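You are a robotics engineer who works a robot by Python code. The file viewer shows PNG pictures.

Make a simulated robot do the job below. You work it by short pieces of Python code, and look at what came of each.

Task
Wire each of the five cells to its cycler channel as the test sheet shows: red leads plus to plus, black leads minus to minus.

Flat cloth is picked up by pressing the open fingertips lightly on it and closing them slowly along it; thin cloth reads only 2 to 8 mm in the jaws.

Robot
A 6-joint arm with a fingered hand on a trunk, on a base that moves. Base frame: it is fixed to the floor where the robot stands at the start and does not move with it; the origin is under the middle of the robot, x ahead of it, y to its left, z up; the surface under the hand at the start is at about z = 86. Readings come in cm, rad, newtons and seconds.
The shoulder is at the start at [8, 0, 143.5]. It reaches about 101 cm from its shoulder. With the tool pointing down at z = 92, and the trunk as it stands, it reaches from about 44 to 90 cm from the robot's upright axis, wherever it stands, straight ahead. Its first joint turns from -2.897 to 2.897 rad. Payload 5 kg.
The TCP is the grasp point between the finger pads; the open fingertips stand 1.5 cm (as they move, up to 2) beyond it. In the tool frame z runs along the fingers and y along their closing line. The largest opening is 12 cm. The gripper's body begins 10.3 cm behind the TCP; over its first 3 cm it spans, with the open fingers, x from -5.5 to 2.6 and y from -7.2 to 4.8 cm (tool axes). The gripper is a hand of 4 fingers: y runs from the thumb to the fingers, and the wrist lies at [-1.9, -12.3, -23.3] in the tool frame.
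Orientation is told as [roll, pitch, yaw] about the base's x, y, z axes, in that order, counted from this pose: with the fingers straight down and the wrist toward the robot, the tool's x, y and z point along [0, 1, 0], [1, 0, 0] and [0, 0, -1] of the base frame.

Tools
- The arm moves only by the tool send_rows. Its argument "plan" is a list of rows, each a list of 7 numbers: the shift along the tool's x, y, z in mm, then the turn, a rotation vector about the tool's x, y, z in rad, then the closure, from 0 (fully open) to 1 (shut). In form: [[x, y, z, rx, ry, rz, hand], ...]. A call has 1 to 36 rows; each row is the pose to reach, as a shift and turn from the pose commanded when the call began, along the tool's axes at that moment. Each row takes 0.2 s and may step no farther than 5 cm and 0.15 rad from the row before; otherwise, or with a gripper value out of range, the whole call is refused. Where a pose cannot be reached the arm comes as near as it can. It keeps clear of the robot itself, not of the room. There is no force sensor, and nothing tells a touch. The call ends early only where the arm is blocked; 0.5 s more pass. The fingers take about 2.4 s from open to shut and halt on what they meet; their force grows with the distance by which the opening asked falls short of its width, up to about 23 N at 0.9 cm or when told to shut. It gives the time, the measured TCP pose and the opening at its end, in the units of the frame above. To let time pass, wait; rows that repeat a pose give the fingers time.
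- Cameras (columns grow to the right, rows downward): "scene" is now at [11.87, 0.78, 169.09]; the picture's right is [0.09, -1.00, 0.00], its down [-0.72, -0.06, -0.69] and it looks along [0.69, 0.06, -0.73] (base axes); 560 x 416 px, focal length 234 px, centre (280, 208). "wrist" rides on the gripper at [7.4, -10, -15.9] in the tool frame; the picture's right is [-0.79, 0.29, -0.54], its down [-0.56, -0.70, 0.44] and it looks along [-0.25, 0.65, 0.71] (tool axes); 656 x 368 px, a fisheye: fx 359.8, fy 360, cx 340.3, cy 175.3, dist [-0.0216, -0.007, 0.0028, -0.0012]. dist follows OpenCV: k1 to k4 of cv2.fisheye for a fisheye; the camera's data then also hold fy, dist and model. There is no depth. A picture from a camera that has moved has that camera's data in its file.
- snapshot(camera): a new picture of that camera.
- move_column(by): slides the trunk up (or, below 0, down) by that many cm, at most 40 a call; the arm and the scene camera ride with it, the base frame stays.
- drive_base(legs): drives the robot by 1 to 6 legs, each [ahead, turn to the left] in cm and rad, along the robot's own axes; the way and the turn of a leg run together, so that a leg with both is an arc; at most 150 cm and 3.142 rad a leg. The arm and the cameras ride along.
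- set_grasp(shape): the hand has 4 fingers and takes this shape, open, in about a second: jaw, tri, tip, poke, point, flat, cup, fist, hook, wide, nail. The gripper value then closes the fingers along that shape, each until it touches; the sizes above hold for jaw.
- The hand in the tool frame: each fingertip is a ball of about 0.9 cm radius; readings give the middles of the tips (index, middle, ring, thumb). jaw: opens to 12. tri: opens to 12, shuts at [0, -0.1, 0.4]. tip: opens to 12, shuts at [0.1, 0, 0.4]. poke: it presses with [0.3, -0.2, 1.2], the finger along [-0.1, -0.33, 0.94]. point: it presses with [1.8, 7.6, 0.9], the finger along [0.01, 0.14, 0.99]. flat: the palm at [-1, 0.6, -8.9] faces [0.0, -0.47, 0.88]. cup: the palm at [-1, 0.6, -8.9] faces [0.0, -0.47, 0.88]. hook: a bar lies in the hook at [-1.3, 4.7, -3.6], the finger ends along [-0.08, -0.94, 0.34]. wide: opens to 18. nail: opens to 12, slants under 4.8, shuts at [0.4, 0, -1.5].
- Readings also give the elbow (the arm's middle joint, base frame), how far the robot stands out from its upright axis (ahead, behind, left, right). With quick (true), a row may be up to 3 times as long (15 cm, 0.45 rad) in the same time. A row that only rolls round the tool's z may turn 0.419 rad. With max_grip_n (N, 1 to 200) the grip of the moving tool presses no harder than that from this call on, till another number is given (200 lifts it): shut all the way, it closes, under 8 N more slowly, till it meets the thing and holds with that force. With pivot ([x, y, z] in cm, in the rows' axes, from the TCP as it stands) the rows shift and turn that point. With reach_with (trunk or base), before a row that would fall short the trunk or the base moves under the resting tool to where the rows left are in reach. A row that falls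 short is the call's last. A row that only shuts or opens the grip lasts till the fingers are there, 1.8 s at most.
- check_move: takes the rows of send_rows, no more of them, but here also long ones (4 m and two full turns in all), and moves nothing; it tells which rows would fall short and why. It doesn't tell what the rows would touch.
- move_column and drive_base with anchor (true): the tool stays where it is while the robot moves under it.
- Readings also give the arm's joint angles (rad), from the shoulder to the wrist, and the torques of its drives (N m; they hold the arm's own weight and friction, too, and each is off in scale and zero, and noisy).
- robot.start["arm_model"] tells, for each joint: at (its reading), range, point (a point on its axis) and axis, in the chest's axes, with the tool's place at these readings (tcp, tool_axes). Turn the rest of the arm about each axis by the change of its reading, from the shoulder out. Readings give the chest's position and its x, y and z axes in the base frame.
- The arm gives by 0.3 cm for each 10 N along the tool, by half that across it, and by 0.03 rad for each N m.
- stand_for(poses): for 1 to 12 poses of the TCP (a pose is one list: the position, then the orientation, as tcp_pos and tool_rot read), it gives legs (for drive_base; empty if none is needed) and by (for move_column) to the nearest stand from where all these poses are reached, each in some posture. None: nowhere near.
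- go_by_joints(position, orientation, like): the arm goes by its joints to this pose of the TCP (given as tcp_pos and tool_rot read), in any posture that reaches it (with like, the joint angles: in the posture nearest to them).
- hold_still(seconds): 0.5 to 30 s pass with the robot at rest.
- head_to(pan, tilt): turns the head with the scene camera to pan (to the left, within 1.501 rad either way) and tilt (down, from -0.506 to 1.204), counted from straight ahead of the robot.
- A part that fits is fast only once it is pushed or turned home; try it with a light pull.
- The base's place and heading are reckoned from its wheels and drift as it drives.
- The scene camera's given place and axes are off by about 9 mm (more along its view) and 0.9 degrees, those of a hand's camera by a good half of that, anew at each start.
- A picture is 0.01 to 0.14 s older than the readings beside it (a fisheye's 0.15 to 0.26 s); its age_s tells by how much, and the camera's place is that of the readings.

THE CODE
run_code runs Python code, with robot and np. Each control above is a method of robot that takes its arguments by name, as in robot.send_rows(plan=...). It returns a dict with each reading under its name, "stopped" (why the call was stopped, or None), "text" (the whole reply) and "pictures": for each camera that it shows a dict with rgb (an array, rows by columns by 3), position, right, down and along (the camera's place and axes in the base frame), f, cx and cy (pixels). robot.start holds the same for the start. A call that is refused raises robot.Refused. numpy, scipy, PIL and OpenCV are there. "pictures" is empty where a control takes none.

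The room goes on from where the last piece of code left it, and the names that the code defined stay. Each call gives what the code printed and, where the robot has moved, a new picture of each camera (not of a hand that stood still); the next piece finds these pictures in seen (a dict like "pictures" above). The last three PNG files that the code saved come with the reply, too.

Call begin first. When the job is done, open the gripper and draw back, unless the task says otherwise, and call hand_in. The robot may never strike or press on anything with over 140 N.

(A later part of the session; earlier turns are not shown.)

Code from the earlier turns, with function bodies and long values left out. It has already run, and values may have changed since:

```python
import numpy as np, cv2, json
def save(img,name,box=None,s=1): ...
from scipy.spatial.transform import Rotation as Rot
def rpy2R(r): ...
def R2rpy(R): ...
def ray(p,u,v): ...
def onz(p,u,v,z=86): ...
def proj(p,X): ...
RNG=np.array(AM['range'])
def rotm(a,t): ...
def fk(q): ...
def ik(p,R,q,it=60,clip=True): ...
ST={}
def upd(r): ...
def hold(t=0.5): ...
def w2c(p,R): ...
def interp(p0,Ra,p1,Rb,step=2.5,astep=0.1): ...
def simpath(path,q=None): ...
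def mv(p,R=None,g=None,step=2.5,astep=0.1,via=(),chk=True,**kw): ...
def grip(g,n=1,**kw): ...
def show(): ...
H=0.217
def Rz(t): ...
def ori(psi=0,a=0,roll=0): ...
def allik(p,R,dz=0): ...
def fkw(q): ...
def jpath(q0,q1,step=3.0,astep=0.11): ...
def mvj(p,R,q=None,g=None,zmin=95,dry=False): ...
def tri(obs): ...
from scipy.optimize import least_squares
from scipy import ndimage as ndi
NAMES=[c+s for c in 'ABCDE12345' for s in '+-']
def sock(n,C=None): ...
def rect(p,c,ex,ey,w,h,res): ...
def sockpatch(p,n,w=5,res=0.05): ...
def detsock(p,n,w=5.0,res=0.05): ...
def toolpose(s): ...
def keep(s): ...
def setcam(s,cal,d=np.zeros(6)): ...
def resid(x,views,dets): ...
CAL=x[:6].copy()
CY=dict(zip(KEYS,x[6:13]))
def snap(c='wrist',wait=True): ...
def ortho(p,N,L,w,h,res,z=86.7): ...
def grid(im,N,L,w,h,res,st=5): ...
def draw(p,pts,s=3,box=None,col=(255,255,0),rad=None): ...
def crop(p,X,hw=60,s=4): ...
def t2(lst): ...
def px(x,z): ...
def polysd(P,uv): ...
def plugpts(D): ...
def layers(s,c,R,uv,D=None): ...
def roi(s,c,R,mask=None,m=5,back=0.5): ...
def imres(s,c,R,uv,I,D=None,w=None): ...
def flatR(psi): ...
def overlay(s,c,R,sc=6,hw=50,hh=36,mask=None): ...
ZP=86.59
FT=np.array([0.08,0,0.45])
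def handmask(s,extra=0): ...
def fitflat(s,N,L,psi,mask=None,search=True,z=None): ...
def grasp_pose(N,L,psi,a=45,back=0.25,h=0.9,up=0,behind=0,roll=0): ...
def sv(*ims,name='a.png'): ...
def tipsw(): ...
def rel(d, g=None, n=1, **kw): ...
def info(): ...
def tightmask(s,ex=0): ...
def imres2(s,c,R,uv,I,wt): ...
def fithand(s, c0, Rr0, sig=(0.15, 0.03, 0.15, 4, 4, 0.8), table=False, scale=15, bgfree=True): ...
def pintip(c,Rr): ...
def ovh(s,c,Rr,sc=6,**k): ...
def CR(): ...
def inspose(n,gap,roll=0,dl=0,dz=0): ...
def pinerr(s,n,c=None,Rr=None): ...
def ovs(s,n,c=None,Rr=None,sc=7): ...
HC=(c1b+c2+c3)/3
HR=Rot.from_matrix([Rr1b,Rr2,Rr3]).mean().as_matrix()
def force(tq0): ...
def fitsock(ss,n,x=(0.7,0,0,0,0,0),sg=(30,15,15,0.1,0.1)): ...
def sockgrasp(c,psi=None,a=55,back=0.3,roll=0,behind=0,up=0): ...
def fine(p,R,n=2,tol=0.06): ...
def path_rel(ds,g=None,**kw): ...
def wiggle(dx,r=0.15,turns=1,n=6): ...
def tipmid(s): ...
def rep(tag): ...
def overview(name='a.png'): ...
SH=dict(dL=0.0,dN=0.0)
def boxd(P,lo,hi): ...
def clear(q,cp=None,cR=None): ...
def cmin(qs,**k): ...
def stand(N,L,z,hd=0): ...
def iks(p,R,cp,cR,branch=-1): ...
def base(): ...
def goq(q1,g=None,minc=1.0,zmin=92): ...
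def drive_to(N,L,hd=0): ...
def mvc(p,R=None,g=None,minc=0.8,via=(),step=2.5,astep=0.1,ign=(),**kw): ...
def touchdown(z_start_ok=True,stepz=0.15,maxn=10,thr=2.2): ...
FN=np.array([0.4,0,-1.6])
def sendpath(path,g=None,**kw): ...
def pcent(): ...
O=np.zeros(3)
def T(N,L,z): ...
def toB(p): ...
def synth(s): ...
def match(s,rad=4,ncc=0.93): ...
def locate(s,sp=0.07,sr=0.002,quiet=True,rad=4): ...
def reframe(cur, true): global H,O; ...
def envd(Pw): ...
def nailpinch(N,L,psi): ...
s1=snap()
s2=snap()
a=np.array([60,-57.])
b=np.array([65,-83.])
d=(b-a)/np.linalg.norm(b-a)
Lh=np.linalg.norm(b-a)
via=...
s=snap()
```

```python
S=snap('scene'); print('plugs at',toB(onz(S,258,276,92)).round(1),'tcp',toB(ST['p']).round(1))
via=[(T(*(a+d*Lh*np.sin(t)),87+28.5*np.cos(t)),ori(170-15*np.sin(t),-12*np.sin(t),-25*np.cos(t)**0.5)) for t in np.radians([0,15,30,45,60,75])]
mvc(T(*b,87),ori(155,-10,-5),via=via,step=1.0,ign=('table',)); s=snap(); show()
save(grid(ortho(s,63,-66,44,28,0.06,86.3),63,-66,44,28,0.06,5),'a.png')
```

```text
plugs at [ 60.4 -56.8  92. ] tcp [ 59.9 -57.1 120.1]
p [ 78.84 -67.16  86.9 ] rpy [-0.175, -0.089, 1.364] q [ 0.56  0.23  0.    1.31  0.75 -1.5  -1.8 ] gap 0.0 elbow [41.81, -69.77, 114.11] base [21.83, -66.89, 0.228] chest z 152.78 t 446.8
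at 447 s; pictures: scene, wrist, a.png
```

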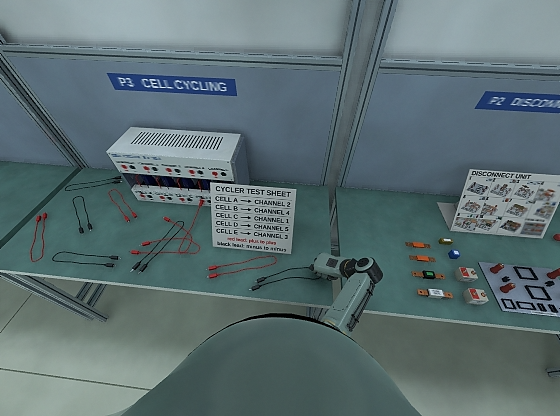

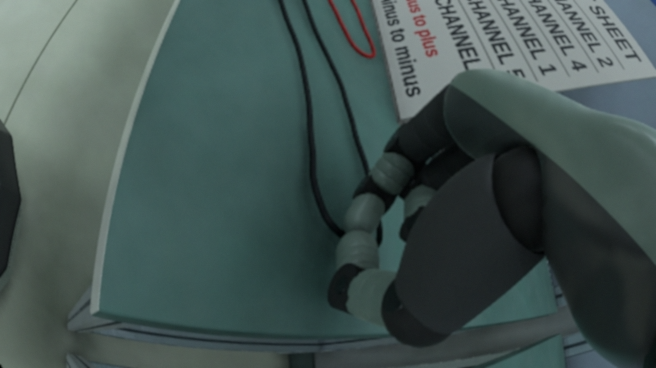

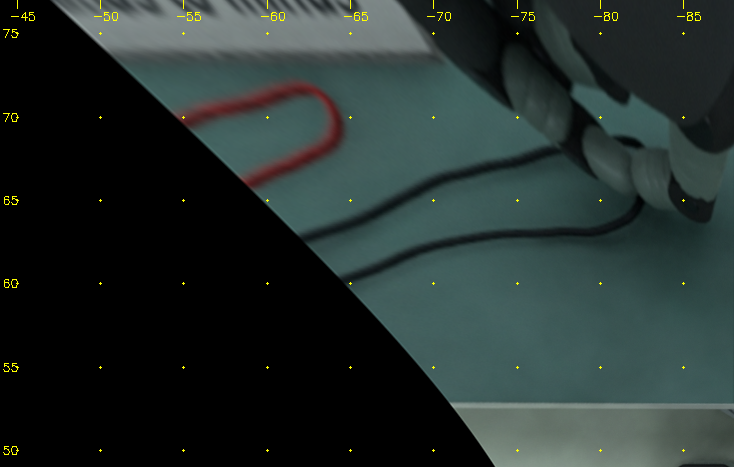

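```python
rel([0,0,-1.0],n=2); grip(0.8,2); rel([0,0,7],n=4); upd(robot.set_grasp(shape='tip')); grip(0.8)
mvc(T(60,-70,108),ori(90,15,-10)); print(toB(ST['p']),base())
drive_to(17,-24); upd(robot.head_to(pan=0.0,tilt=0.85))
def coarse(s,rng=7):
    I=cv2.GaussianBlur(s['rgb'].astype(np.float32),(0,0),1.5 if s.get('model') else 0.6); red=I[...,0]-(I[...,1]+I[...,2])/2; lum=I[...,1]
    bad=handmask(s) if s.get('model') else np.zeros(lum.shape,bool)
    c0=T(CY['N'],CY['L'],0); P=np.array([sock(n) for n in NAMES])-c0; Q=P[::2]+CR()@np.array([0,3.2,0]); best=(-1e9,)
    g=np.arange(-rng,rng+.01,0.35); D=np.array([(a,b,0) for a in g for b in g])
    for dy in np.arange(-0.06,0.061,0.01):
        def smp(P,im):
            X=(P@Rz(dy).T+c0)[None]+D[:,None]; U=proj(s,X.reshape(-1,3)); ok=(U[:,0]>1)&(U[:,0]<im.shape[1]-2)&(U[:,1]>1)&(U[:,1]<im.shape[0]-2)
            U=np.where(ok[:,None],U,0); ok&=~bad[U[:,1].astype(int),U[:,0].astype(int)]
            return ndi.map_coordinates(im,[U[:,1],U[:,0]],order=1).reshape(len(D),-1),ok.reshape(len(D),-1)
        r,k1=smp(P[::2],red); d,k2=smp(P[1::2],lum); w,k3=smp(Q,lum)
        sc=(np.clip(r,0,60)*k1).sum(1)+(np.clip(w-d,0,60)*k2*k3).sum(1); i=sc.argmax()
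        if sc[i]>best[0]: best=(sc[i],dy,D[i])
    return best
def shiftframe(dy,D):
    global O,H
    c0=T(CY['N'],CY['L'],0); H+=dy; O=c0+D-Rz(H)@np.array([CY['N'],CY['L'],0])
S=snap('scene'); bst=coarse(S); print(bst); shiftframe(*bst[1:]); print(base())
save(draw(S,[sock(n) for n in NAMES],4,(170,110,370,230)),'a.png')
```

```text
[ 59.87515658 -69.86575055 107.97      ] [ 9.40326399e+00 -7.01861542e+01  5.82047924e-04]
drive [[0.0, 1.41], [46.81, 0.0], [0.0, -1.41]] None [ 16.63 -24.56   0.  ]
(np.float32(1051.3304), np.float64(-0.029999999999999992), array([ 1.75, -0.35,  0.  ]))
[ 15.40166084 -26.26517163   0.03356531]
at 469 s; pictures: scene, wrist, a.png
```

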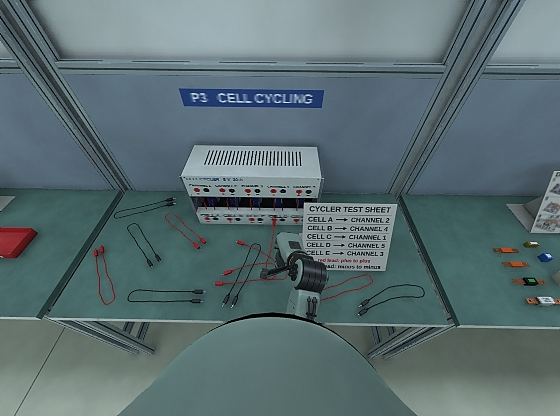

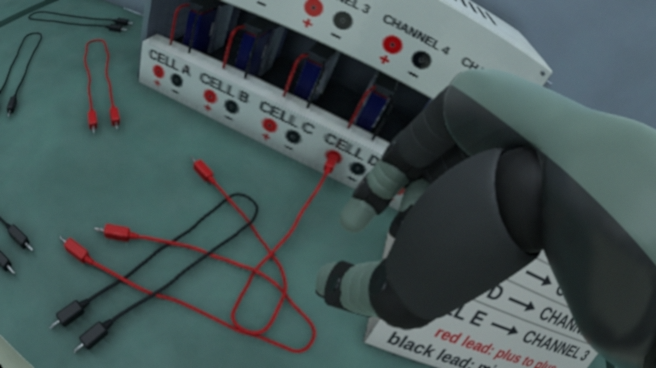

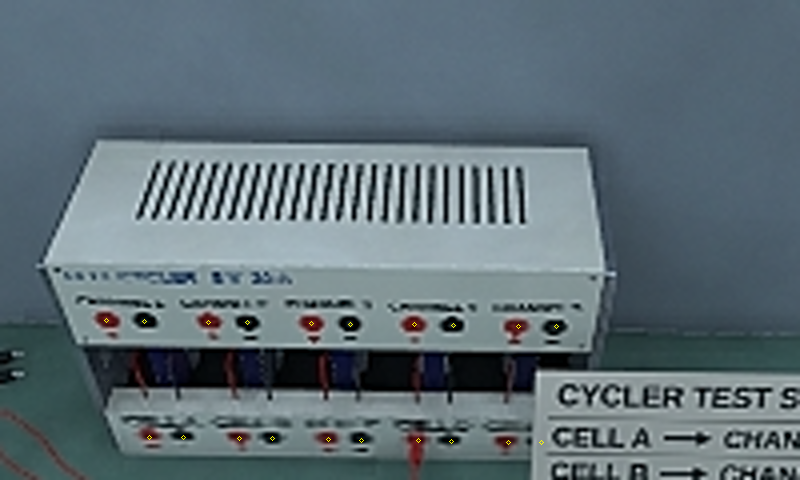

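```python
SH['dL']=0
def finefit(views):
    for it,rad in enumerate((8,3,2)):
        Ms=[]
        for s in views:
            setcam(s,CAL,s.get('d',np.zeros(6)) if it else np.zeros(6)); Ms.append(match(s,rad,0.9 if it==0 else 0.93))
        c0=T(CY['N'],CY['L'],0)
        def f(x):
            out=[x[:4]/[3,3,0.05,0.05]]
            for i,(s,M) in enumerate(zip(views,Ms)):
                d=x[4+6*i:10+6*i]; setcam(s,CAL,d); out+=[d[:3]/0.06,d[3:]/0.002]
                if M:
                    X=(np.array([m[0] for m in M])-c0)@Rz(x[3]).T+c0+x[:3]
                    out.append((np.einsum('nij,nj->ni',np.array([m[2] for m in M]),proj(s,X)-np.array([m[1] for m in M]))/0.25).ravel())
            return np.concatenate(out)
        so=least_squares(f,np.zeros(4+6*len(views)),loss='soft_l1',x_scale='jac'); x=so.x
        for i,s in enumerate(views): s['d']=x[4+6*i:10+6*i]
        shiftframe(x[3],np.r_[x[:2],0]); print([len(M) for M in Ms],x[:4].round(3),round(float(np.median(np.abs(so.fun))),2))
    print('base',base().round(2))
s=snap(); bst=coarse(s,3); print(bst); shiftframe(*bst[1:]); V=[s]
mvc(T(80,-12,104),ori(25,55)); V.append(snap())
mvc(T(84,-20,106),ori(15,55)); V.append(snap())
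finefit(V)
s=V[-1]; mvc(T(76,-18,104),ori(0,40)); s=snap(); locate(s,quiet=False)
sheetpts=lambda: [T(N+SH['dN'],L+SH['dL'],z) for N,L,z in [(92.1,-32.8,86.2),(73.2,-32.8,86.1),(88,-32.9,112.3),(91.2,-39.9,86.1),(92.7,-68.8,86.1),(73.8,-68.9,86.1),(88.6,-69.1,112.2)]]
save(draw(s,sheetpts(),2),'a.png')
```

```text
(np.float32(711.13184), np.float64(0.030000000000000027), array([-0.9 , -1.95,  0.  ]))
[29, 39, 23] [-0.046  1.007  0.075 -0.026] 0.24
[25, 46, 25] [-0.002 -0.002  0.076 -0.   ] 0.21
[25, 47, 25] [ 0.     0.001  0.076 -0.   ] 0.22
base [ 16.44 -25.19   0.03]
loc 30 [0.02 0.12 0.02] [0.9 0.  0.3] rms 0.06
at 477 s; pictures: scene, wrist, a.png
```

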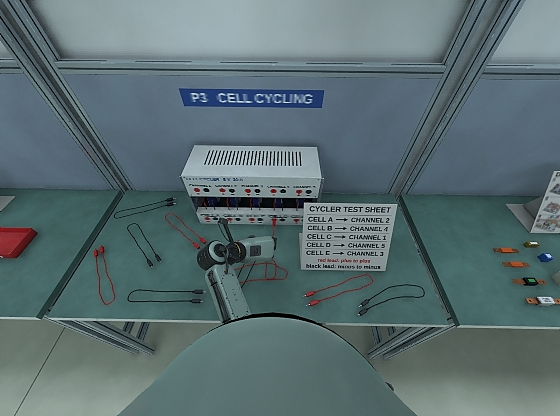

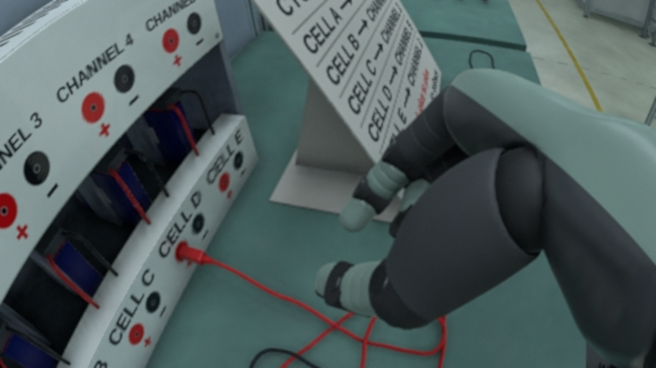

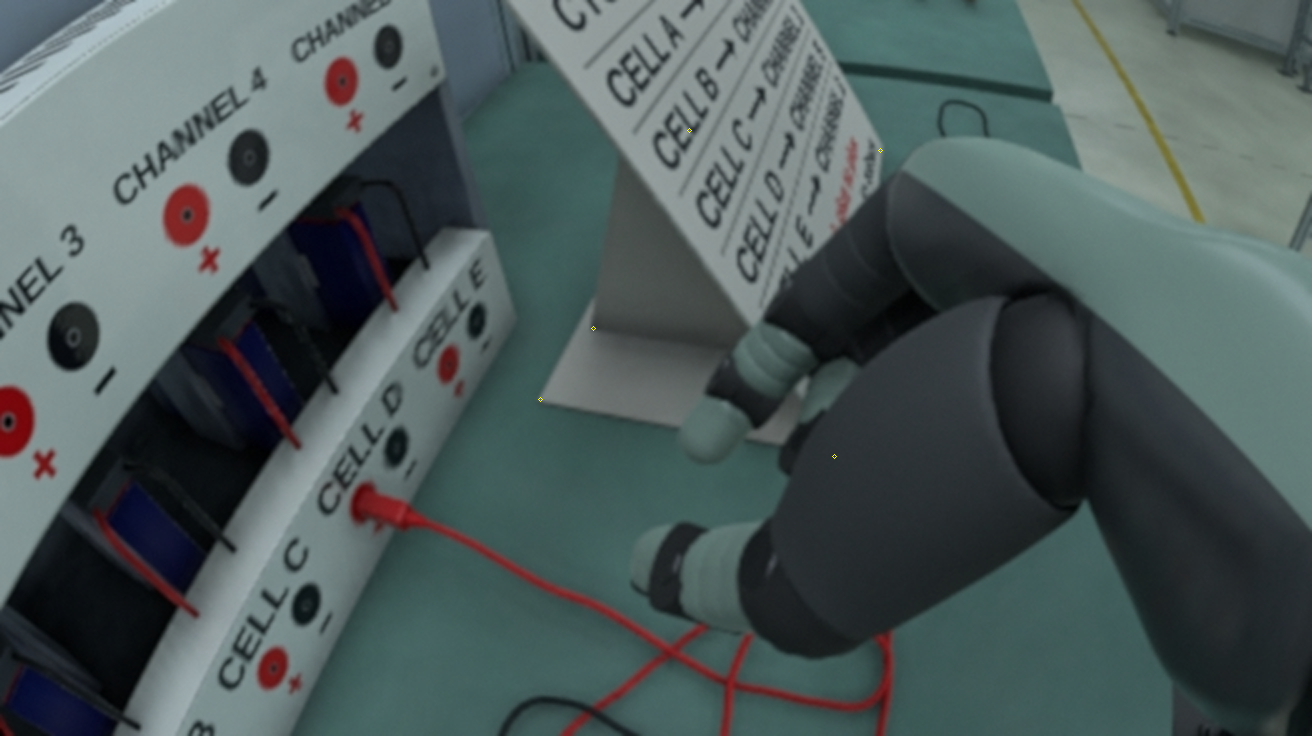

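```python
ub=np.array([14.7,0,26.3]); ub/=np.linalg.norm(ub); nb=np.array([ub[2],0,-ub[0]])
def sheetgrip(inset,z=101):
    R=Rz(H)@np.array([-ub,nb,[0,-1,0]]).T
    return T(*(np.array([73.5+SH['dN'],-32.85+SH['dL']-inset,86])+ub*(z-86)/ub[2]+nb*0.1)),R
upd(robot.move_column(by=-5)); 
p,R=sheetgrip(-6); q,e=ik(*w2c(p,R),ST['q'],it=200); print(q.round(2),e,clear(q)); show()
goq(q); upd(robot.set_grasp(shape='jaw')); grip(0.7,2); mv(*sheetgrip(-2.5)); s=snap(); info()
save(draw(s,[sheetgrip(0,z)[0] for z in (92,95,98,101,104,107)],2),'a.png')
```

```text
[-0.39  0.37  0.    1.23 -1.26 -1.43 -0.5 ] 0.001833197270449656 {'cycler': (8.9, 9), 'sheet': (4.7, 0), 'wall': (31.1, 9), 'table': (10.6, 4)}
p [75.6  -1.94 98.93] rpy [0.7, -0.006, -1.368] q [-0.48  0.07  0.    1.84 -0.89 -1.62  2.12] gap 2.4 elbow [31.4, -14.53, 107.85] base [18.34, -20.9, 0.229] chest z 148.03 t 477.8
tcp [ 81.9  -30.62 100.82] tipz [ 98.88 102.2 ] tips [0.73, 2.66, 0.55] [-0.04, -2.75, 0.4] gap 3.45 tq [-0.81, 15.77, 0.55, 14.03, -2.67, -0.04, 0.03] None
at 489 s; pictures: scene, wrist, a.png
```

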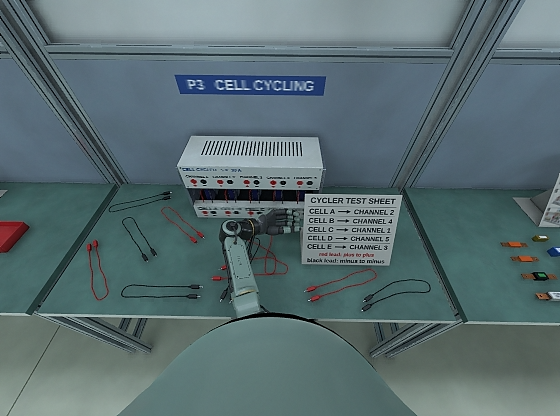

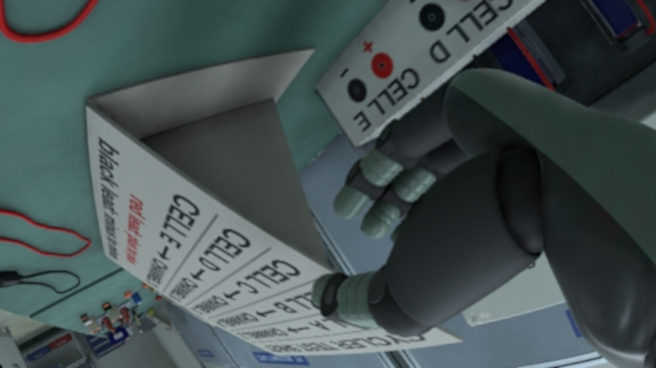

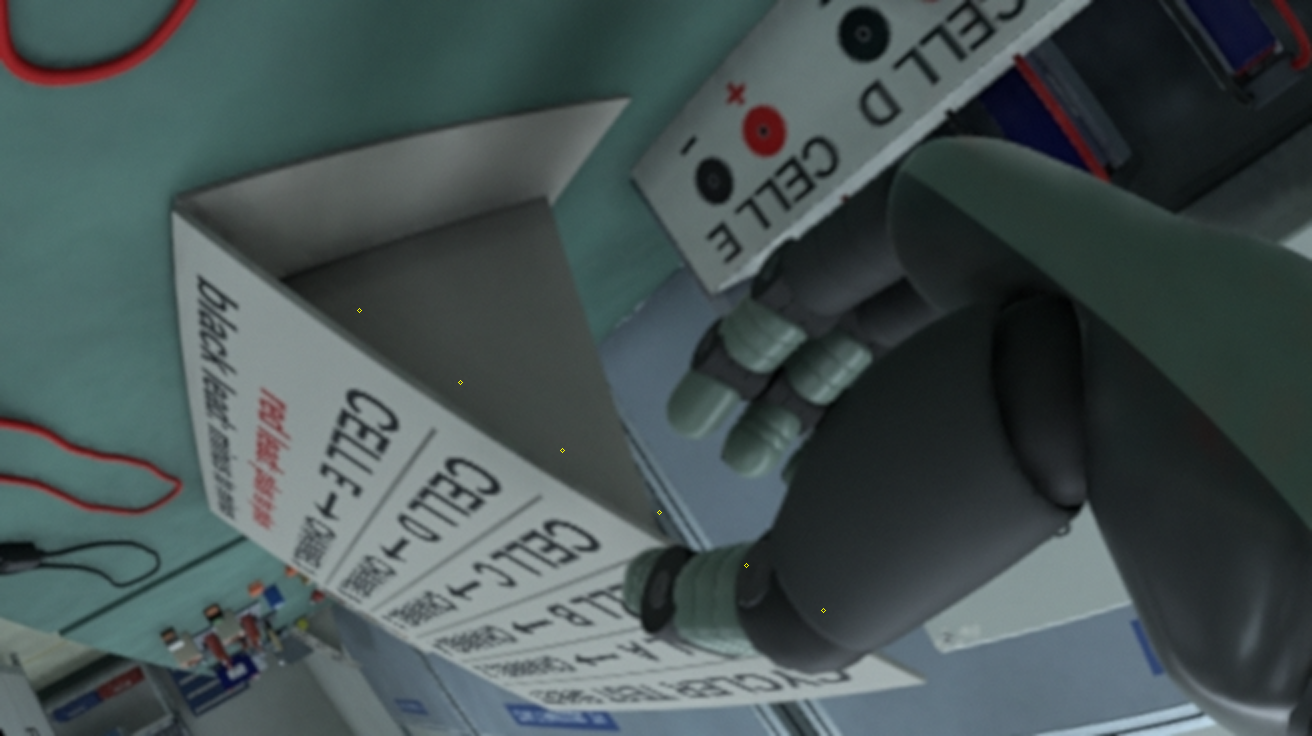

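```python
def onL(p,u,v,L):
    o=toB(p['position']); d=Rz(H).T@ray(p,u,v); return o+d*(L-o[1])/d[1]
E=[onL(s,u/2,v/2,-32.85) for u,v in [(178,208),(400,366),(560,474),(660,540),(922,682)]]
off=[(e-[73.5,-32.85,86])@nb for e in E]; print(np.round(E,1),np.round(off,2))
o=off[3]
p,R=sheetgrip(1.3); p=p+Rz(H)@nb*(o-0.1)
mv(p,R,step=1); tq0=np.array(ST['r']['joint torques']); grip(1.0,3,max_grip_n=12); info(); print(force(tq0).round(1)); s0_=snap()
tq0=np.array(ST['r']['joint torques']); p0=ST['p'].copy()
for i in range(2):
    rel(Rz(H)@np.array([0,-0.3,0]),n=2); print((toB(ST['p'])-toB(p0)).round(2),force(tq0).round(1))
s=snap(); sv(s0_['rgb'],s['rgb'])
```

```text
[[ 73.1 -32.8  87.1]
 [ 77.3 -32.8  93.9]
 [ 79.8 -32.8  98.5]
 [ 81.5 -32.8 101.7]
 [ 87.5 -32.8 112.3]] [-0.86 -0.58 -0.58 -0.69 -0.58]
tcp [ 81.4  -34.16 101.4 ] tipz [100.3  101.79] tips [0.81, 0.81, 0.44] [0.12, -1.0, 0.29] gap 0.03 tq [-0.38, 15.64, -0.74, 15.0, -2.76, 0.23, 0.07] None
[ 0.7 -1.   0.1]
[ 0.05 -0.16  0.06] [-0.5 -2.1 -3.1]
[-0.09 -0.58 -0.02] [-0.4 -0.4 -2.1]
at 494 s; pictures: scene, wrist, a.png
```

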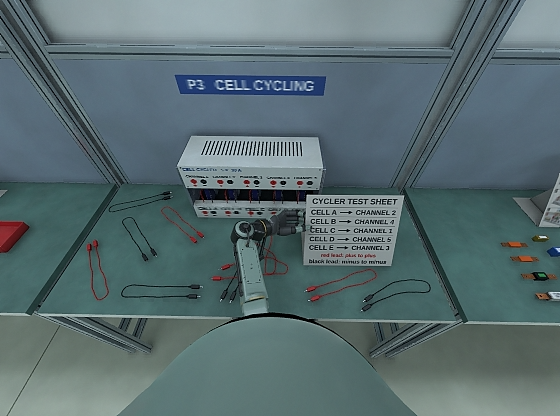

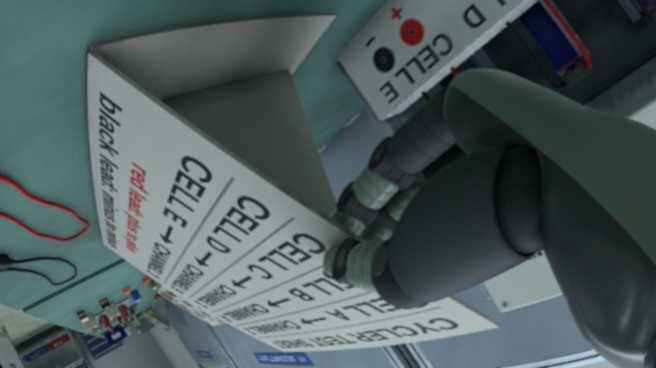

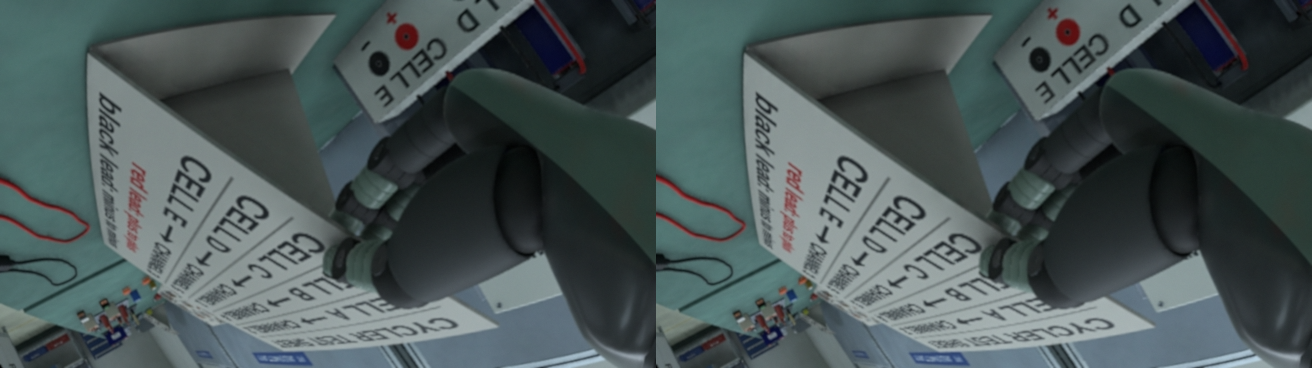

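```python
SHEET_GRIP=(toB(p0).copy(),Rz(H).T@ST['R'])
rel(Rz(H)@np.array([0,-5,0]),n=10); s=snap(); print(force(tq0).round(1),[toB(onz(s,*uv,86.2)).round(1) for uv in [(335,15),(88,48)]]); a=s['rgb']
rel(Rz(H)@np.array([0,-5.4,0]),n=10); s=snap(); print(force(tq0).round(1)); b=s['rgb']
grip(0.7,2); rel(Rz(H)@np.array([0,8,0]),n=6); SH['dL']=-11; s=snap(); 
sv(a,b); save(draw(s,sheetpts(),1.5),'b.png')
```

```text
[-0.3 -1.  -4.8] [array([ 91.7, -38.8,  86.2]), array([ 72.4, -39.2,  86.2])]
[ 0.1 -0.2 -5.6]
at 504 s; pictures: scene, wrist, a.png, b.png
```

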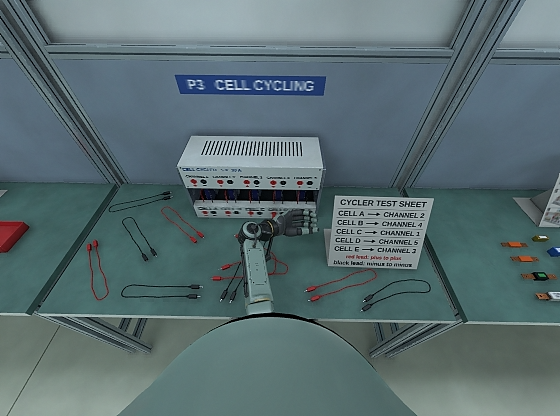

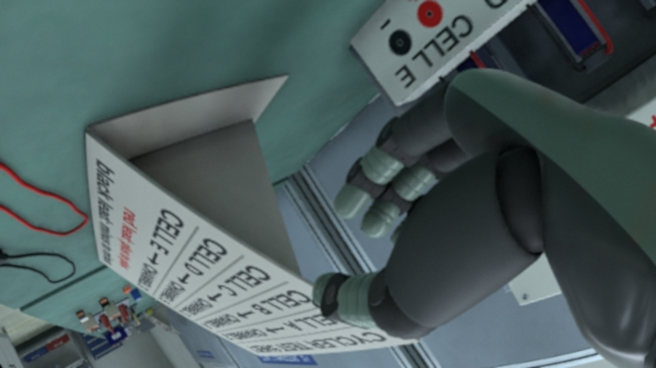

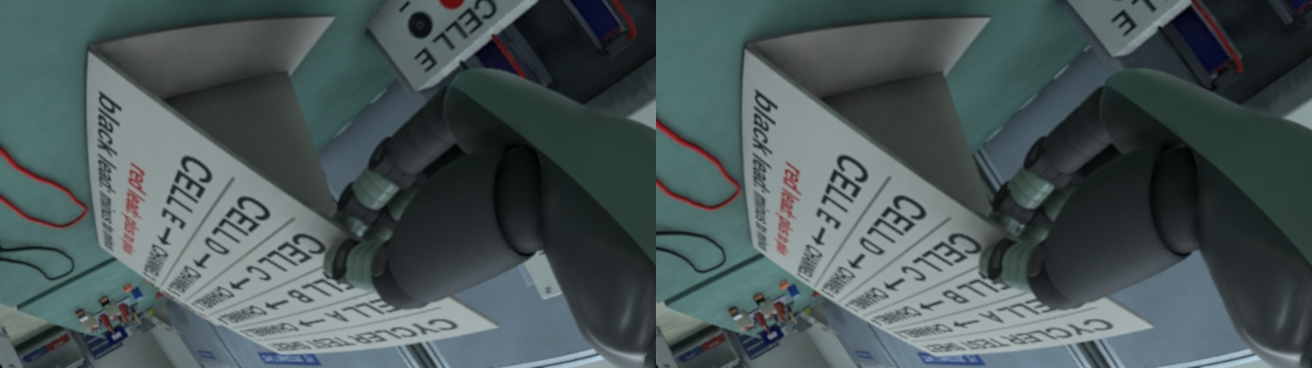

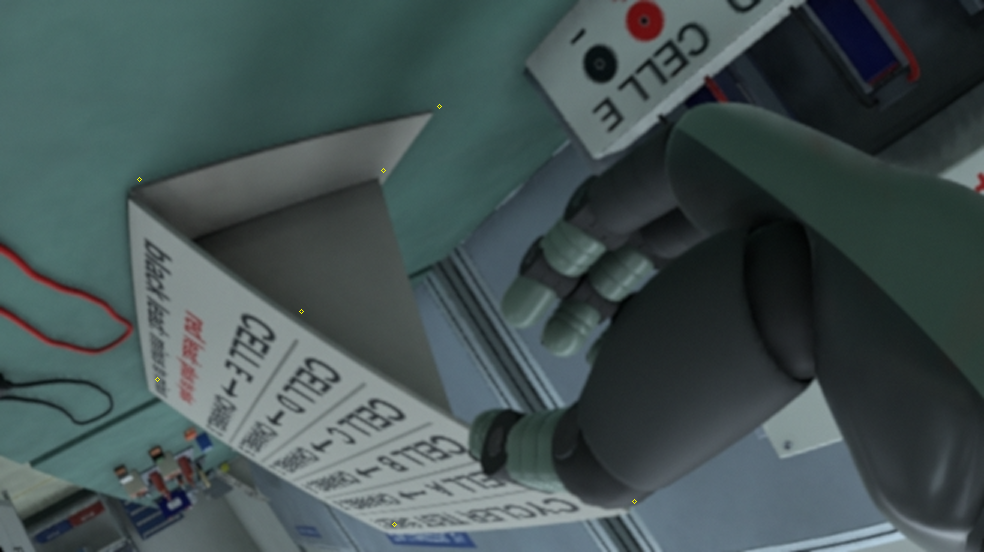

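```python
SH.update(dL=-11.3,dN=-0.7)
upd(robot.set_grasp(shape='tip')); grip(0.8)
def goto(p,R,g=None,minc=1.0,zmin=92,lift=None,**k):
    # straight if possible, else by joints
    try: return mvc(p,R,g=g,minc=minc,**k)
    except RuntimeError as e:
        if 'fell short' in str(e): raise
        msg=str(e)
    q,e=ik(*w2c(p,R),ST['q'],it=200)
    if e>0.1: q=iks(p,R,ST['cp'],ST['cR'],np.sign(ST['q'][5]))
    if q is None: raise RuntimeError('no ik; '+msg)
    return goq(q,g,minc,min(zmin,p[2]-0.5,ST['p'][2]-0.5))
def look(N,L,psi,a=45,up=4,behind=5,w=18,name='a.png',res=0.035):
    p,R=grasp_pose(N,L,psi,a,up=up,behind=behind)
    if np.linalg.norm((p-ST['p'])[:2])>8 or Rot.from_matrix(R@ST['R'].T).magnitude()>0.5: goto(p+[0,0,5],R)
    mvc(p,R); s=snap()
    if name: save(grid(ortho(s,N,L,w,w,res,86.8),N,L,w,w,res,2),name)
    return s
S=snap('scene'); print(toB(onz(S,362,307,86.6)).round(1),toB(onz(S,365,302,86.6)).round(1))
goto(T(68,-32,104),ori(80,10))
s=look(58,-54,115); show()
```

```text
[ 57.8 -53.3  86.6] [ 59.6 -54.8  86.6]
Traceback (most recent call last):
  File "code63", line 22, in <module>
    s=look(58,-54,115); show()
  File "code63", line 17, in look
    mvc(p,R); s=snap()
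    ~~~^^^^^
  File "code38", line 8, in mvc
    if e>0.3 or j>0.6: raise RuntimeError(f'path bad err {e:.2f} jump {j:.2f} q {sm[int(np.argmax([x[1] for x in sm]))][0].round(2)}')
                       ^^^^^^^^^^^^^^^^^^^^^^^^^^^^^^^^^^^^^^^^^^^^^^^^^^^^^^^^^^^^^^^^^^^^^^^^^^^^^^^^^^^^^^^^^^^^^^^^^^^^^^^^^^^^^^^
RuntimeError: path bad err 2.16 jump 0.27 q [ 1.07  0.96  0.    0.08  0.71 -1.72 -1.36]
at 515 s; pictures: scene, wrist
```

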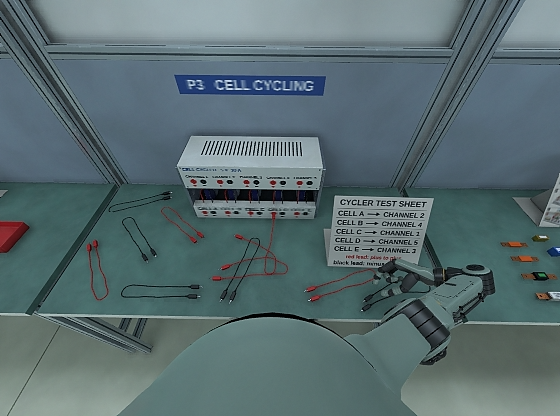

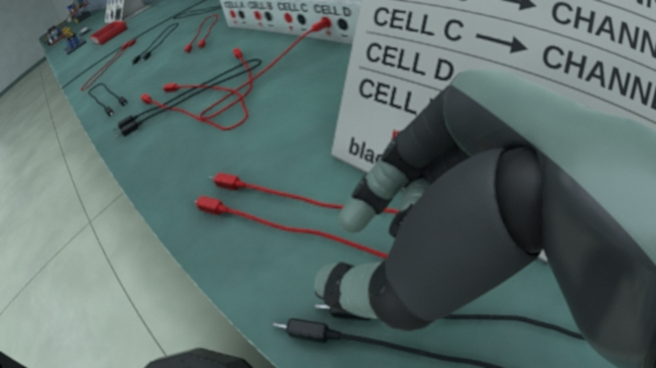

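```python
def margin(q): return min(q[3]-0.25,RNG[3,1]-q[3],2.0-abs(q[5]),2.86-abs(q[4]),3.0-abs(q[6]),q[1]+0.3)
def trunk_for(poses,branch=None,zs=np.arange(134,156.1,2),verbose=False):
    branch=np.sign(ST['q'][5]) if branch is None else branch; best=(-9,None)
    for z in zs:
        cp=np.r_[ST['cp'][:2],z]; m=9
        for p,R in poses:
            q=iks(p,R,cp,ST['cR'],branch)
            if q is None: m=-9; break
            c=clear(q,cp=cp); m=min(m,margin(q),0.35)
            if min(c['cycler'][0],c['sheet'][0],c['wall'][0])<0.8 or (c['table'][0]<2 and c['table'][1]>18): m=-5; break
        if verbose: print(z,round(m,2),end='; ')
        m-=0.004*abs(z-ST['cp'][2])
        if m>best[0]: best=(m,z)
    return best
def set_trunk(z):
    if abs(z-ST['cp'][2])>1.2: upd(robot.move_column(by=float(z-ST['cp'][2]),anchor=True))
def nominal_ins(n,a=45,gap=1.0): 
    R=ori(np.degrees(CY['yaw']),a); return sock(n)+CR()@np.array([-3.15-gap,0,0.7])-R@FT,R
m,z=trunk_for([grasp_pose(57,-54,115,up=4,behind=5),grasp_pose(57,-54,115),nominal_ins('E-')],verbose=True); print(m,z)
set_trunk(z)
s=look(57.5,-54,115); show()
```

```text
134.0 -9; 136.0 -9; 138.0 -9; 140.0 -9; 142.0 -9; 144.0 0.02; 146.0 0.03; 148.0 -9; 150.0 -9; 152.0 -9; 154.0 -9; 156.0 -9; 0.022682113970227506 146.0
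Traceback (most recent call last):
  File "code64", line 22, in <module>
    s=look(57.5,-54,115); show()
  File "code63", line 17, in look
    mvc(p,R); s=snap()
    ~~~^^^^^
  File "code38", line 8, in mvc
    if e>0.3 or j>0.6: raise RuntimeError(f'path bad err {e:.2f} jump {j:.2f} q {sm[int(np.argmax([x[1] for x in sm]))][0].round(2)}')
                       ^^^^^^^^^^^^^^^^^^^^^^^^^^^^^^^^^^^^^^^^^^^^^^^^^^^^^^^^^^^^^^^^^^^^^^^^^^^^^^^^^^^^^^^^^^^^^^^^^^^^^^^^^^^^^^^
RuntimeError: path bad err 0.58 jump 0.27 q [ 1.08  0.94  0.    0.16  0.72 -1.77 -1.32]
at 516 s; pictures: scene, wrist
```

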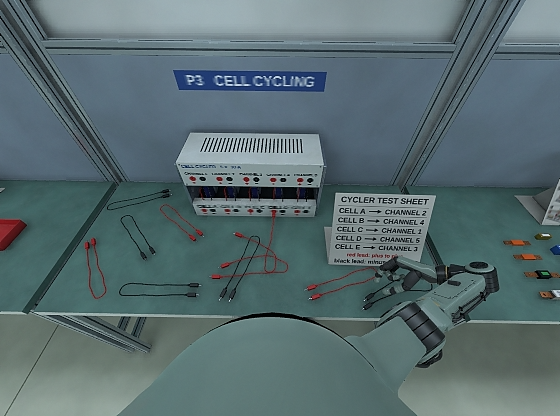

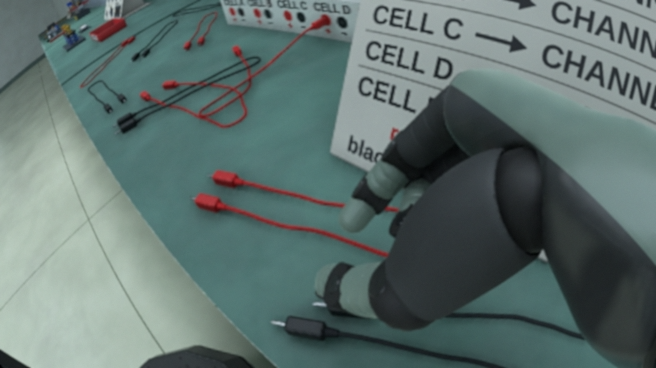

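```python
def relocate(Ls=None):
    b=base(); Lc=np.clip(b[1],-24,8); V=[]
    for i,(N,L,z,psi,a) in enumerate([(72,Lc-2,107,55,50),(76,Lc+2,103,30,55)]):
        goto(T(N,L,z),ori(psi,a)); V.append(snap())
        if i==0: bst=coarse(V[0],4); print('coarse',np.round(bst[0]),np.round(bst[1],2),bst[2].round(1)); shiftframe(*bst[1:])
    finefit(V); return V
def restand(N,L,hd=0):
    b=base(); 
    if ST['cp'][2]<147: set_trunk(148)
    goto(T(b[0]+48*np.cos(b[2]),b[1]+48*np.sin(b[2]),112),ori(90+np.degrees(b[2]),15,-5))
    drive_to(N,L,hd); return relocate()
rel([0,0,5],n=3)
V=restand(18,-45)
upd(robot.head_to(pan=0.25,tilt=0.85))
m,z=trunk_for([grasp_pose(57,-54,115,up=4,behind=5),grasp_pose(57,-54,115),nominal_ins('E-')],verbose=True); print(m,z)
set_trunk(z)
s=look(57.5,-54,115); show()
```

```text
drive [[0.0, -1.52], [19.85, 0.0], [0.0, 1.49]] None [ 1.744e+01 -4.554e+01  4.000e-02]
coarse 1200.0 0.01 [0.2 0.6 0. ]
[61, 49] [-0.762 -0.441  0.042 -0.006] 0.21
[58, 46] [-0.    -0.     0.037  0.   ] 0.15
[59, 47] [0.002 0.    0.037 0.   ] 0.15
base [ 1.78e+01 -4.55e+01  3.00e-02]
134.0 -9; 136.0 -9; 138.0 -9; 140.0 -9; 142.0 -9; 144.0 -9; 146.0 -9; 148.0 0.01; 150.0 0.05; 152.0 0.09; 154.0 0.13; 156.0 0.18; 0.14359861973599353 156.0
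Traceback (most recent call last):
  File "code63", line 16, in look
    if np.linalg.norm((p-ST['p'])[:2])>8 or Rot.from_matrix(R@ST['R'].T).magnitude()>0.5: goto(p+[0,0,5],R)
                                                                                          ~~~~^^^^^^^^^^^^^
  File "code63", line 6, in goto
    try: return mvc(p,R,g=g,minc=minc,**k)
                ~~~^^^^^^^^^^^^^^^^^^^^^^^
  File "code38", line 11, in mvc
    return sendpath(path,g,**kw)
  File "code44", line 7, in sendpath
    raise RuntimeError(f"fell short by {e:.1f}: "+' | '.join(l for l in r['text'].split('\n') if not any(l.startswith(k) for k in ('time_s','finger','joint','chest','head','trunk travel','stands','shape','robot x'))))
RuntimeError: fell short by 32.1: tcp_pos: [74.65, -14.69, 101.49] | tool_rot: [0.921, -0.021, -0.498] | elbow: [24.44, -42.79, 115.97] | out of reach, approached as far as the arm can: row 4 (row 4: the arm would meet the robot's body; short by 0.3 cm and 0.017 rad)
at 542 s; pictures: scene, wrist
```

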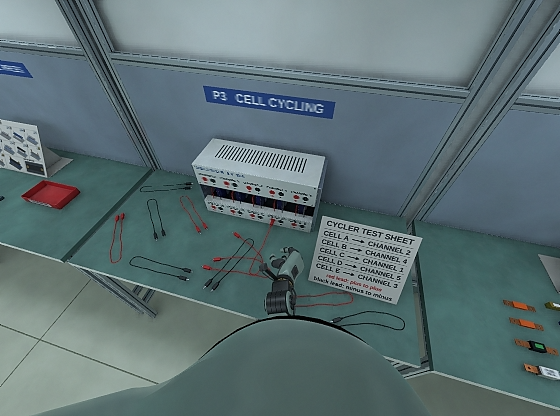

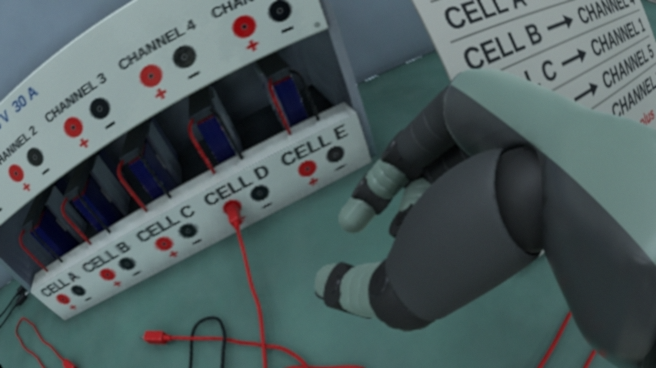

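```python
show()
def rows_of(path):
    return [[*map(float,ST['R'].T@(p-ST['p'])*10),*map(float,Rot.from_matrix(ST['R'].T@R).as_rotvec()),float(ST['g'])] for p,R in path]
p,R=grasp_pose(57.5,-54,115,up=9,behind=5)
r=robot.check_move(plan=rows_of(interp(ST['p'],ST['R'],p,R))); print({k:v for k,v in r.items() if k not in ST['r'] or k in('stopped',)}); print(r['text'][-600:])
q,e=ik(*w2c(p,R),ST['q'],it=200); print(q.round(2),e)
r=robot.check_move(plan=rows_of([(a,b) for a,b,_ in jpath(ST['q'],q)[1:]])); print(r['text'][-600:])
```

```text
p [ 74.65 -14.69 101.49] rpy [0.921, -0.021, -0.498] q [-0.28 -0.3   0.    1.92 -0.34 -0.58  1.51] gap 2.5 elbow [24.44, -42.79, 115.97] base [23.63, -40.91, 0.235] chest z 155.86 t 541.8
{'stopped': None, 'would fall short': "row 1, 2, 3, 4, 5, 6, 7, 8, 9, 10, 11, 12, 13 (row 1: the arm would meet the robot's body; short by 2.4 cm and 0.087 rad; another posture of the arm reaches the last pose; with reach_with the robot looks for a place from which the rows are in reach)", 'fingertips at the last pose, as now bent (base frame)': [[68.8, -43.9, 95.9], [69.8, -49.4, 99.3], [70.9, -51.6, 98.5], [65.4, -46.6, 95.9]]}
would fall short: row 1, 2, 3, 4, 5, 6, 7, 8, 9, 10, 11, 12, 13 (row 1: the arm would meet the robot's body; short by 2.4 cm and 0.087 rad; another posture of the arm reaches the last pose; with reach_with the robot looks for a place from which the rows are in reach)
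fingertips at the last pose, as now bent (base frame): [[68.8, -43.9, 95.9], [69.8, -49.4, 99.3], [70.9, -51.6, 98.5], [65.4, -46.6, 95.9]]
[ 0.89  0.23  0.    1.29  0.9  -1.93 -0.88] 0.0077190419398217355
every row is in reach
fingertips at the last pose, as now bent (base frame): [[68.8, -43.9, 95.9], [69.8, -49.5, 99.3], [70.9, -51.6, 98.5], [65.3, -46.6, 95.9]]
at 542 s; pictures: scene, wrist
```

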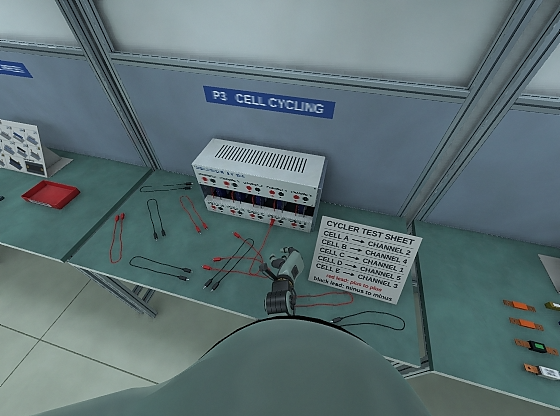

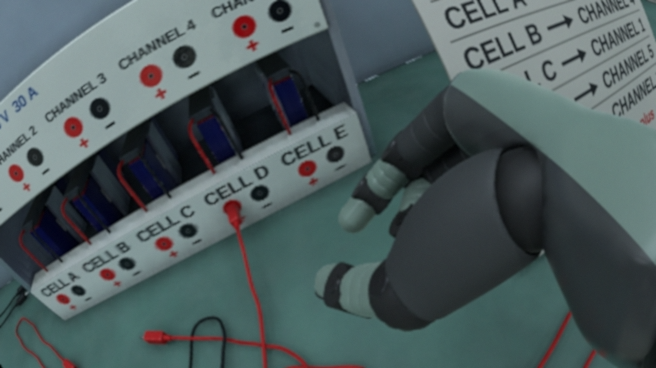

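```python
_sp2=sendpath
def sendpath(path,g=None,**kw):
    if len(path)>3:
        k=int(np.ceil(len(path)/35)); sub=path[k-1::k]+([path[-1]] if len(path)%k else [])
        r=robot.check_move(plan=rows_of(sub))
        if r.get('would fall short'): raise RuntimeError('refused by check: '+r['would fall short'][-230:])
    return _sp2(path,g,**kw)
def jpath2(q0,q1,bump):
    n=12
    while True:
        qs=[q0+(q1-q0)*t+bump*np.sin(np.pi*t) for t in np.linspace(0,1,n+1)]; P=[fkw(q) for q in qs]
        if all(np.linalg.norm(a[0]-b[0])<2.5 and Rot.from_matrix(a[1].T@b[1]).magnitude()<0.1 for a,b in zip(P[:-1],P[1:])): return qs,P
        n+=1+n//5
def goq(q1,g=None,minc=1.0,zmin=92,Nmax=None):
    err=''
    for b2,b4 in [(0,0),(0.1,0.1),(0,0.25),(0.2,0.1),(0.15,0.3),(0.3,0.2),(-0.1,0.4)]:
        qs,P=jpath2(ST['q'],q1,np.array([0,b2,0,b4,0,0,0])); z=min(x[0][2] for x in P)
        if z<zmin: err+=f' z{z:.0f}'; continue
        if Nmax and max(toB(x[0])[0] for x in P)>Nmax: err+=' N'; continue
        c=cmin(qs[::2])
        if min(v[0] for v in c.values())<minc: err+=f' {c}'; continue
        path=[(a,b) for a,b,_ in P[1:]]
        try: return sendpath(path,g)
        except RuntimeError as e:
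            if 'fell short' in str(e): raise
            err+=' body'
    raise RuntimeError('goq'+err)
s=look(57.5,-54,115); show()
```

```text
p [ 67.65 -45.62  91.06] rpy [0.789, 0.0, 0.644] q [ 0.89  0.27  0.    1.07  0.86 -1.82 -1.01] gap 2.5 elbow [42.96, -47.86, 117.59] base [23.63, -40.91, 0.235] chest z 155.84 t 549.4
at 549 s; pictures: scene, wrist, a.png
```

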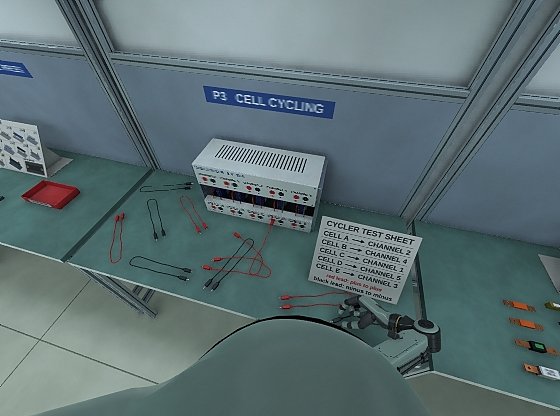

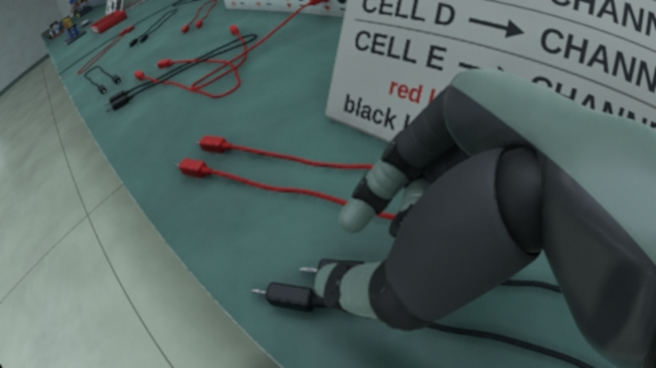

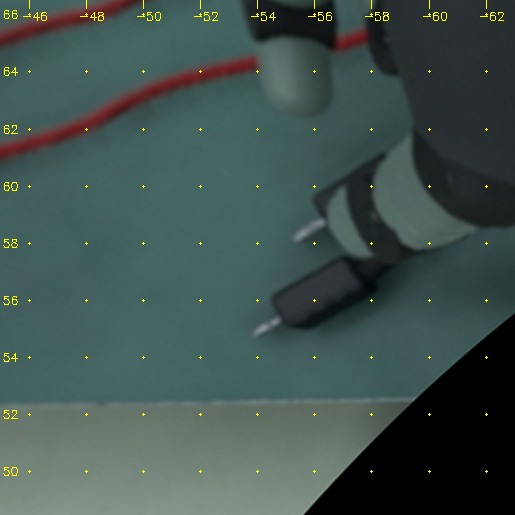

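```python
def aim(N,L,psi,a=45,up=3,behind=5):
    s=look(N,L,psi,a,up,behind,name=None); x,e=fitflat(s,N,L,psi); print('fit',x.round(2),round(e,1))
    return x,s
def grab(PL,a=45,gopen=0.815,F=10,back=0.25,dy=0,press=2.0):
    global HC,HR
    off=flatR(PL[2])[:,1]*dy
    def gp(**k): p,R=grasp_pose(*PL,a,back=back,**k); return p+off,R
    grip(gopen); mv(*gp(up=2.2),step=1.5); mv(*gp(up=1.0),step=0.6); hold(0.5)
    e=gp(up=1.0)[0]-ST['p']; e[2]=0
    if np.linalg.norm(e)>0.15: rel(e*0.7)
    tq=np.array(ST['r']['joint torques']); k=0
    for i in range(7):
        rel([0,0,-0.13]); Fz=-force(tq)[2]; tz=tipsw()[[0,3],2]
        if Fz>press and tz.mean()<87.65: break
        if Fz>7: print('early contact'); break
    print('down',i,round(Fz,1),tz.round(2))
    grip(1.0,3,max_grip_n=F); s1=snap(); g1=ST['r']['finger_gap']
    c0=s1['R'].T@(T(PL[0],PL[1],ZP)-s1['p']); c0[1]=0.06; Rr0=s1['R'].T@flatR(PL[2])
    c1,Rr1,d,e1=fithand(s1,c0,Rr0,sig=(0.3,0.1,0.06,2,0.5,3))
    rel([0,0,2.5],n=4); s2=snap(); c2,Rr2,d2,e2=fithand(s2,c1,Rr1,sig=(0.15,0.03,0.1,2,2,0.7))
    HC,HR=c2,Rr2
    print('gap',g1,ST['r']['finger_gap'],'tips',s2['tips'][[0,3]].tolist()); print('d1',d.round(2),'d2',d2.round(2),'res',round(e1,1),round(e2,1),'c',c2.round(2),'tip',pintip(c2,Rr2).round(2))
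    return [ovh(s1,c1,Rr1,4),ovh(s2,c2,Rr2,4)]
PL,s=aim(56.3,-56.3,120); im=overlay(s,T(PL[0],PL[1],ZP),flatR(PL[2]),4)
sv(im)
if np.abs(PL-[56.3,-56.3,120]).dot([1,1,0.1])<1.5: sv(im,*grab(PL))
```

```text
fit [ 56.3  -56.16 119.09] 5.4
down 3 4.2 [87.35 87.44]
gap 0.91 1.0 tips [[0.18, 1.52, 0.48], [-0.03, -1.4, 0.36]]
d1 [ 0.02 -0.02 -0.08  1.47  0.78  2.9 ] d2 [-0.   -0.02 -0.    0.55  2.3  -0.04] res 6.3 6.0 c [-0.19  0.11  1.18] tip [ 1.7  -0.02  3.32]
at 561 s; pictures: scene, wrist, a.png
```

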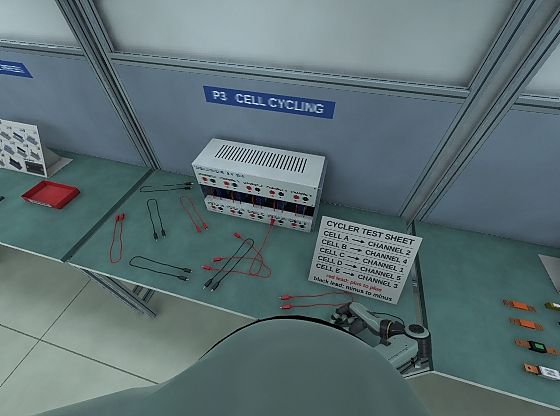

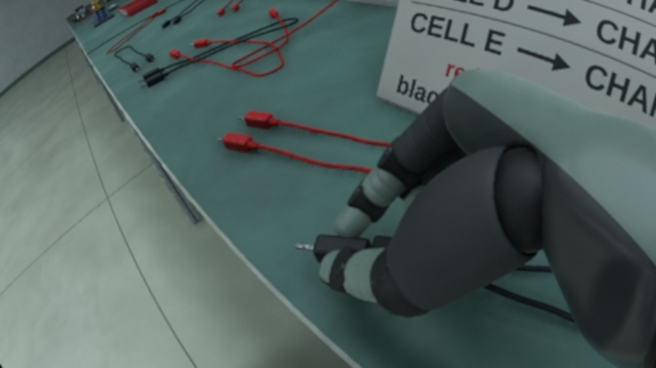

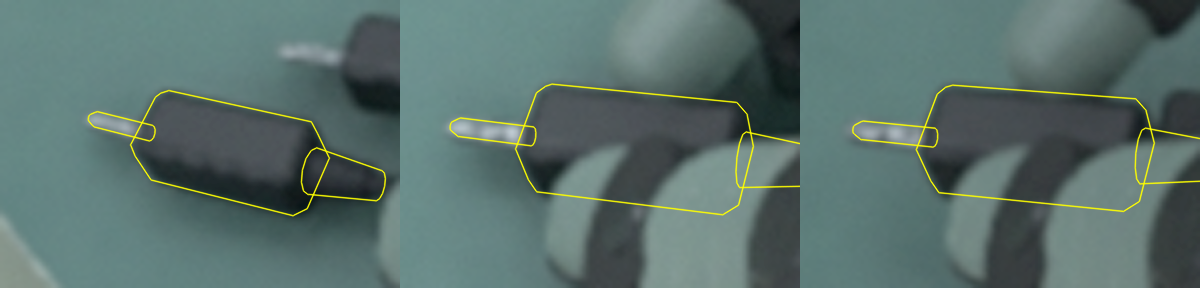

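```python
def inspose(n,gap,roll=0,dl=0,dz=0):
    ax=HR[:,0]; y=np.array([0,-1.,0]); y=y-ax*(ax@y); y/=np.linalg.norm(y); Rr=np.array([ax,y,np.cross(ax,y)]).T
    R=CR()@Rot.from_euler('x',np.radians(roll)).as_matrix()@Rr.T
    return sock(n)+CR()@np.array([-gap,dl,dz])-R@pintip(HC,HR),R
def refit(s,sig=(0.12,0.025,0.08,2,2,0.6)):
    global HC,HR
    c,Rr,d,e=fithand(s,HC,HR,sig=sig); HC,HR=c,Rr; print('refit',d.round(2),round(e,1),'tip',pintip(c,Rr).round(2),'gap',ST['r']['finger_gap']); return d,e
def approach(n,far=7,up=3):
    goto(*inspose(n,far,dz=up),step=1.8); s=snap(); refit(s); im=ovh(s,HC,HR,4)
    mvc(*inspose(n,2.5,dz=0.2),step=1.0); mvc(*inspose(n,1.0),step=0.7); s=snap(); locate(s,quiet=False); e,ang=pinerr(s,n); print('err',e.round(2),ang.round(1))
    return s,im
rel([0,0,7],n=5)
goto(T(62,-40,99),ori(70,45),step=1.5); goto(T(76,-33,97),ori(20,45),step=1.5)
s,im=approach('E-'); sv(im,ovs(s,'E-',sc=5))
```

```text
Traceback (most recent call last):
  File "code69", line 14, in <module>
    goto(T(62,-40,99),ori(70,45),step=1.5); goto(T(76,-33,97),ori(20,45),step=1.5)
    ~~~~^^^^^^^^^^^^^^^^^^^^^^^^^^^^^^^^^^
  File "code63", line 13, in goto
    return goq(q,g,minc,min(zmin,p[2]-0.5,ST['p'][2]-0.5))
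  File "code67", line 28, in goq
    raise RuntimeError('goq'+err)
RuntimeError: goq body body body body body body body
at 563 s; pictures: scene, wrist
```

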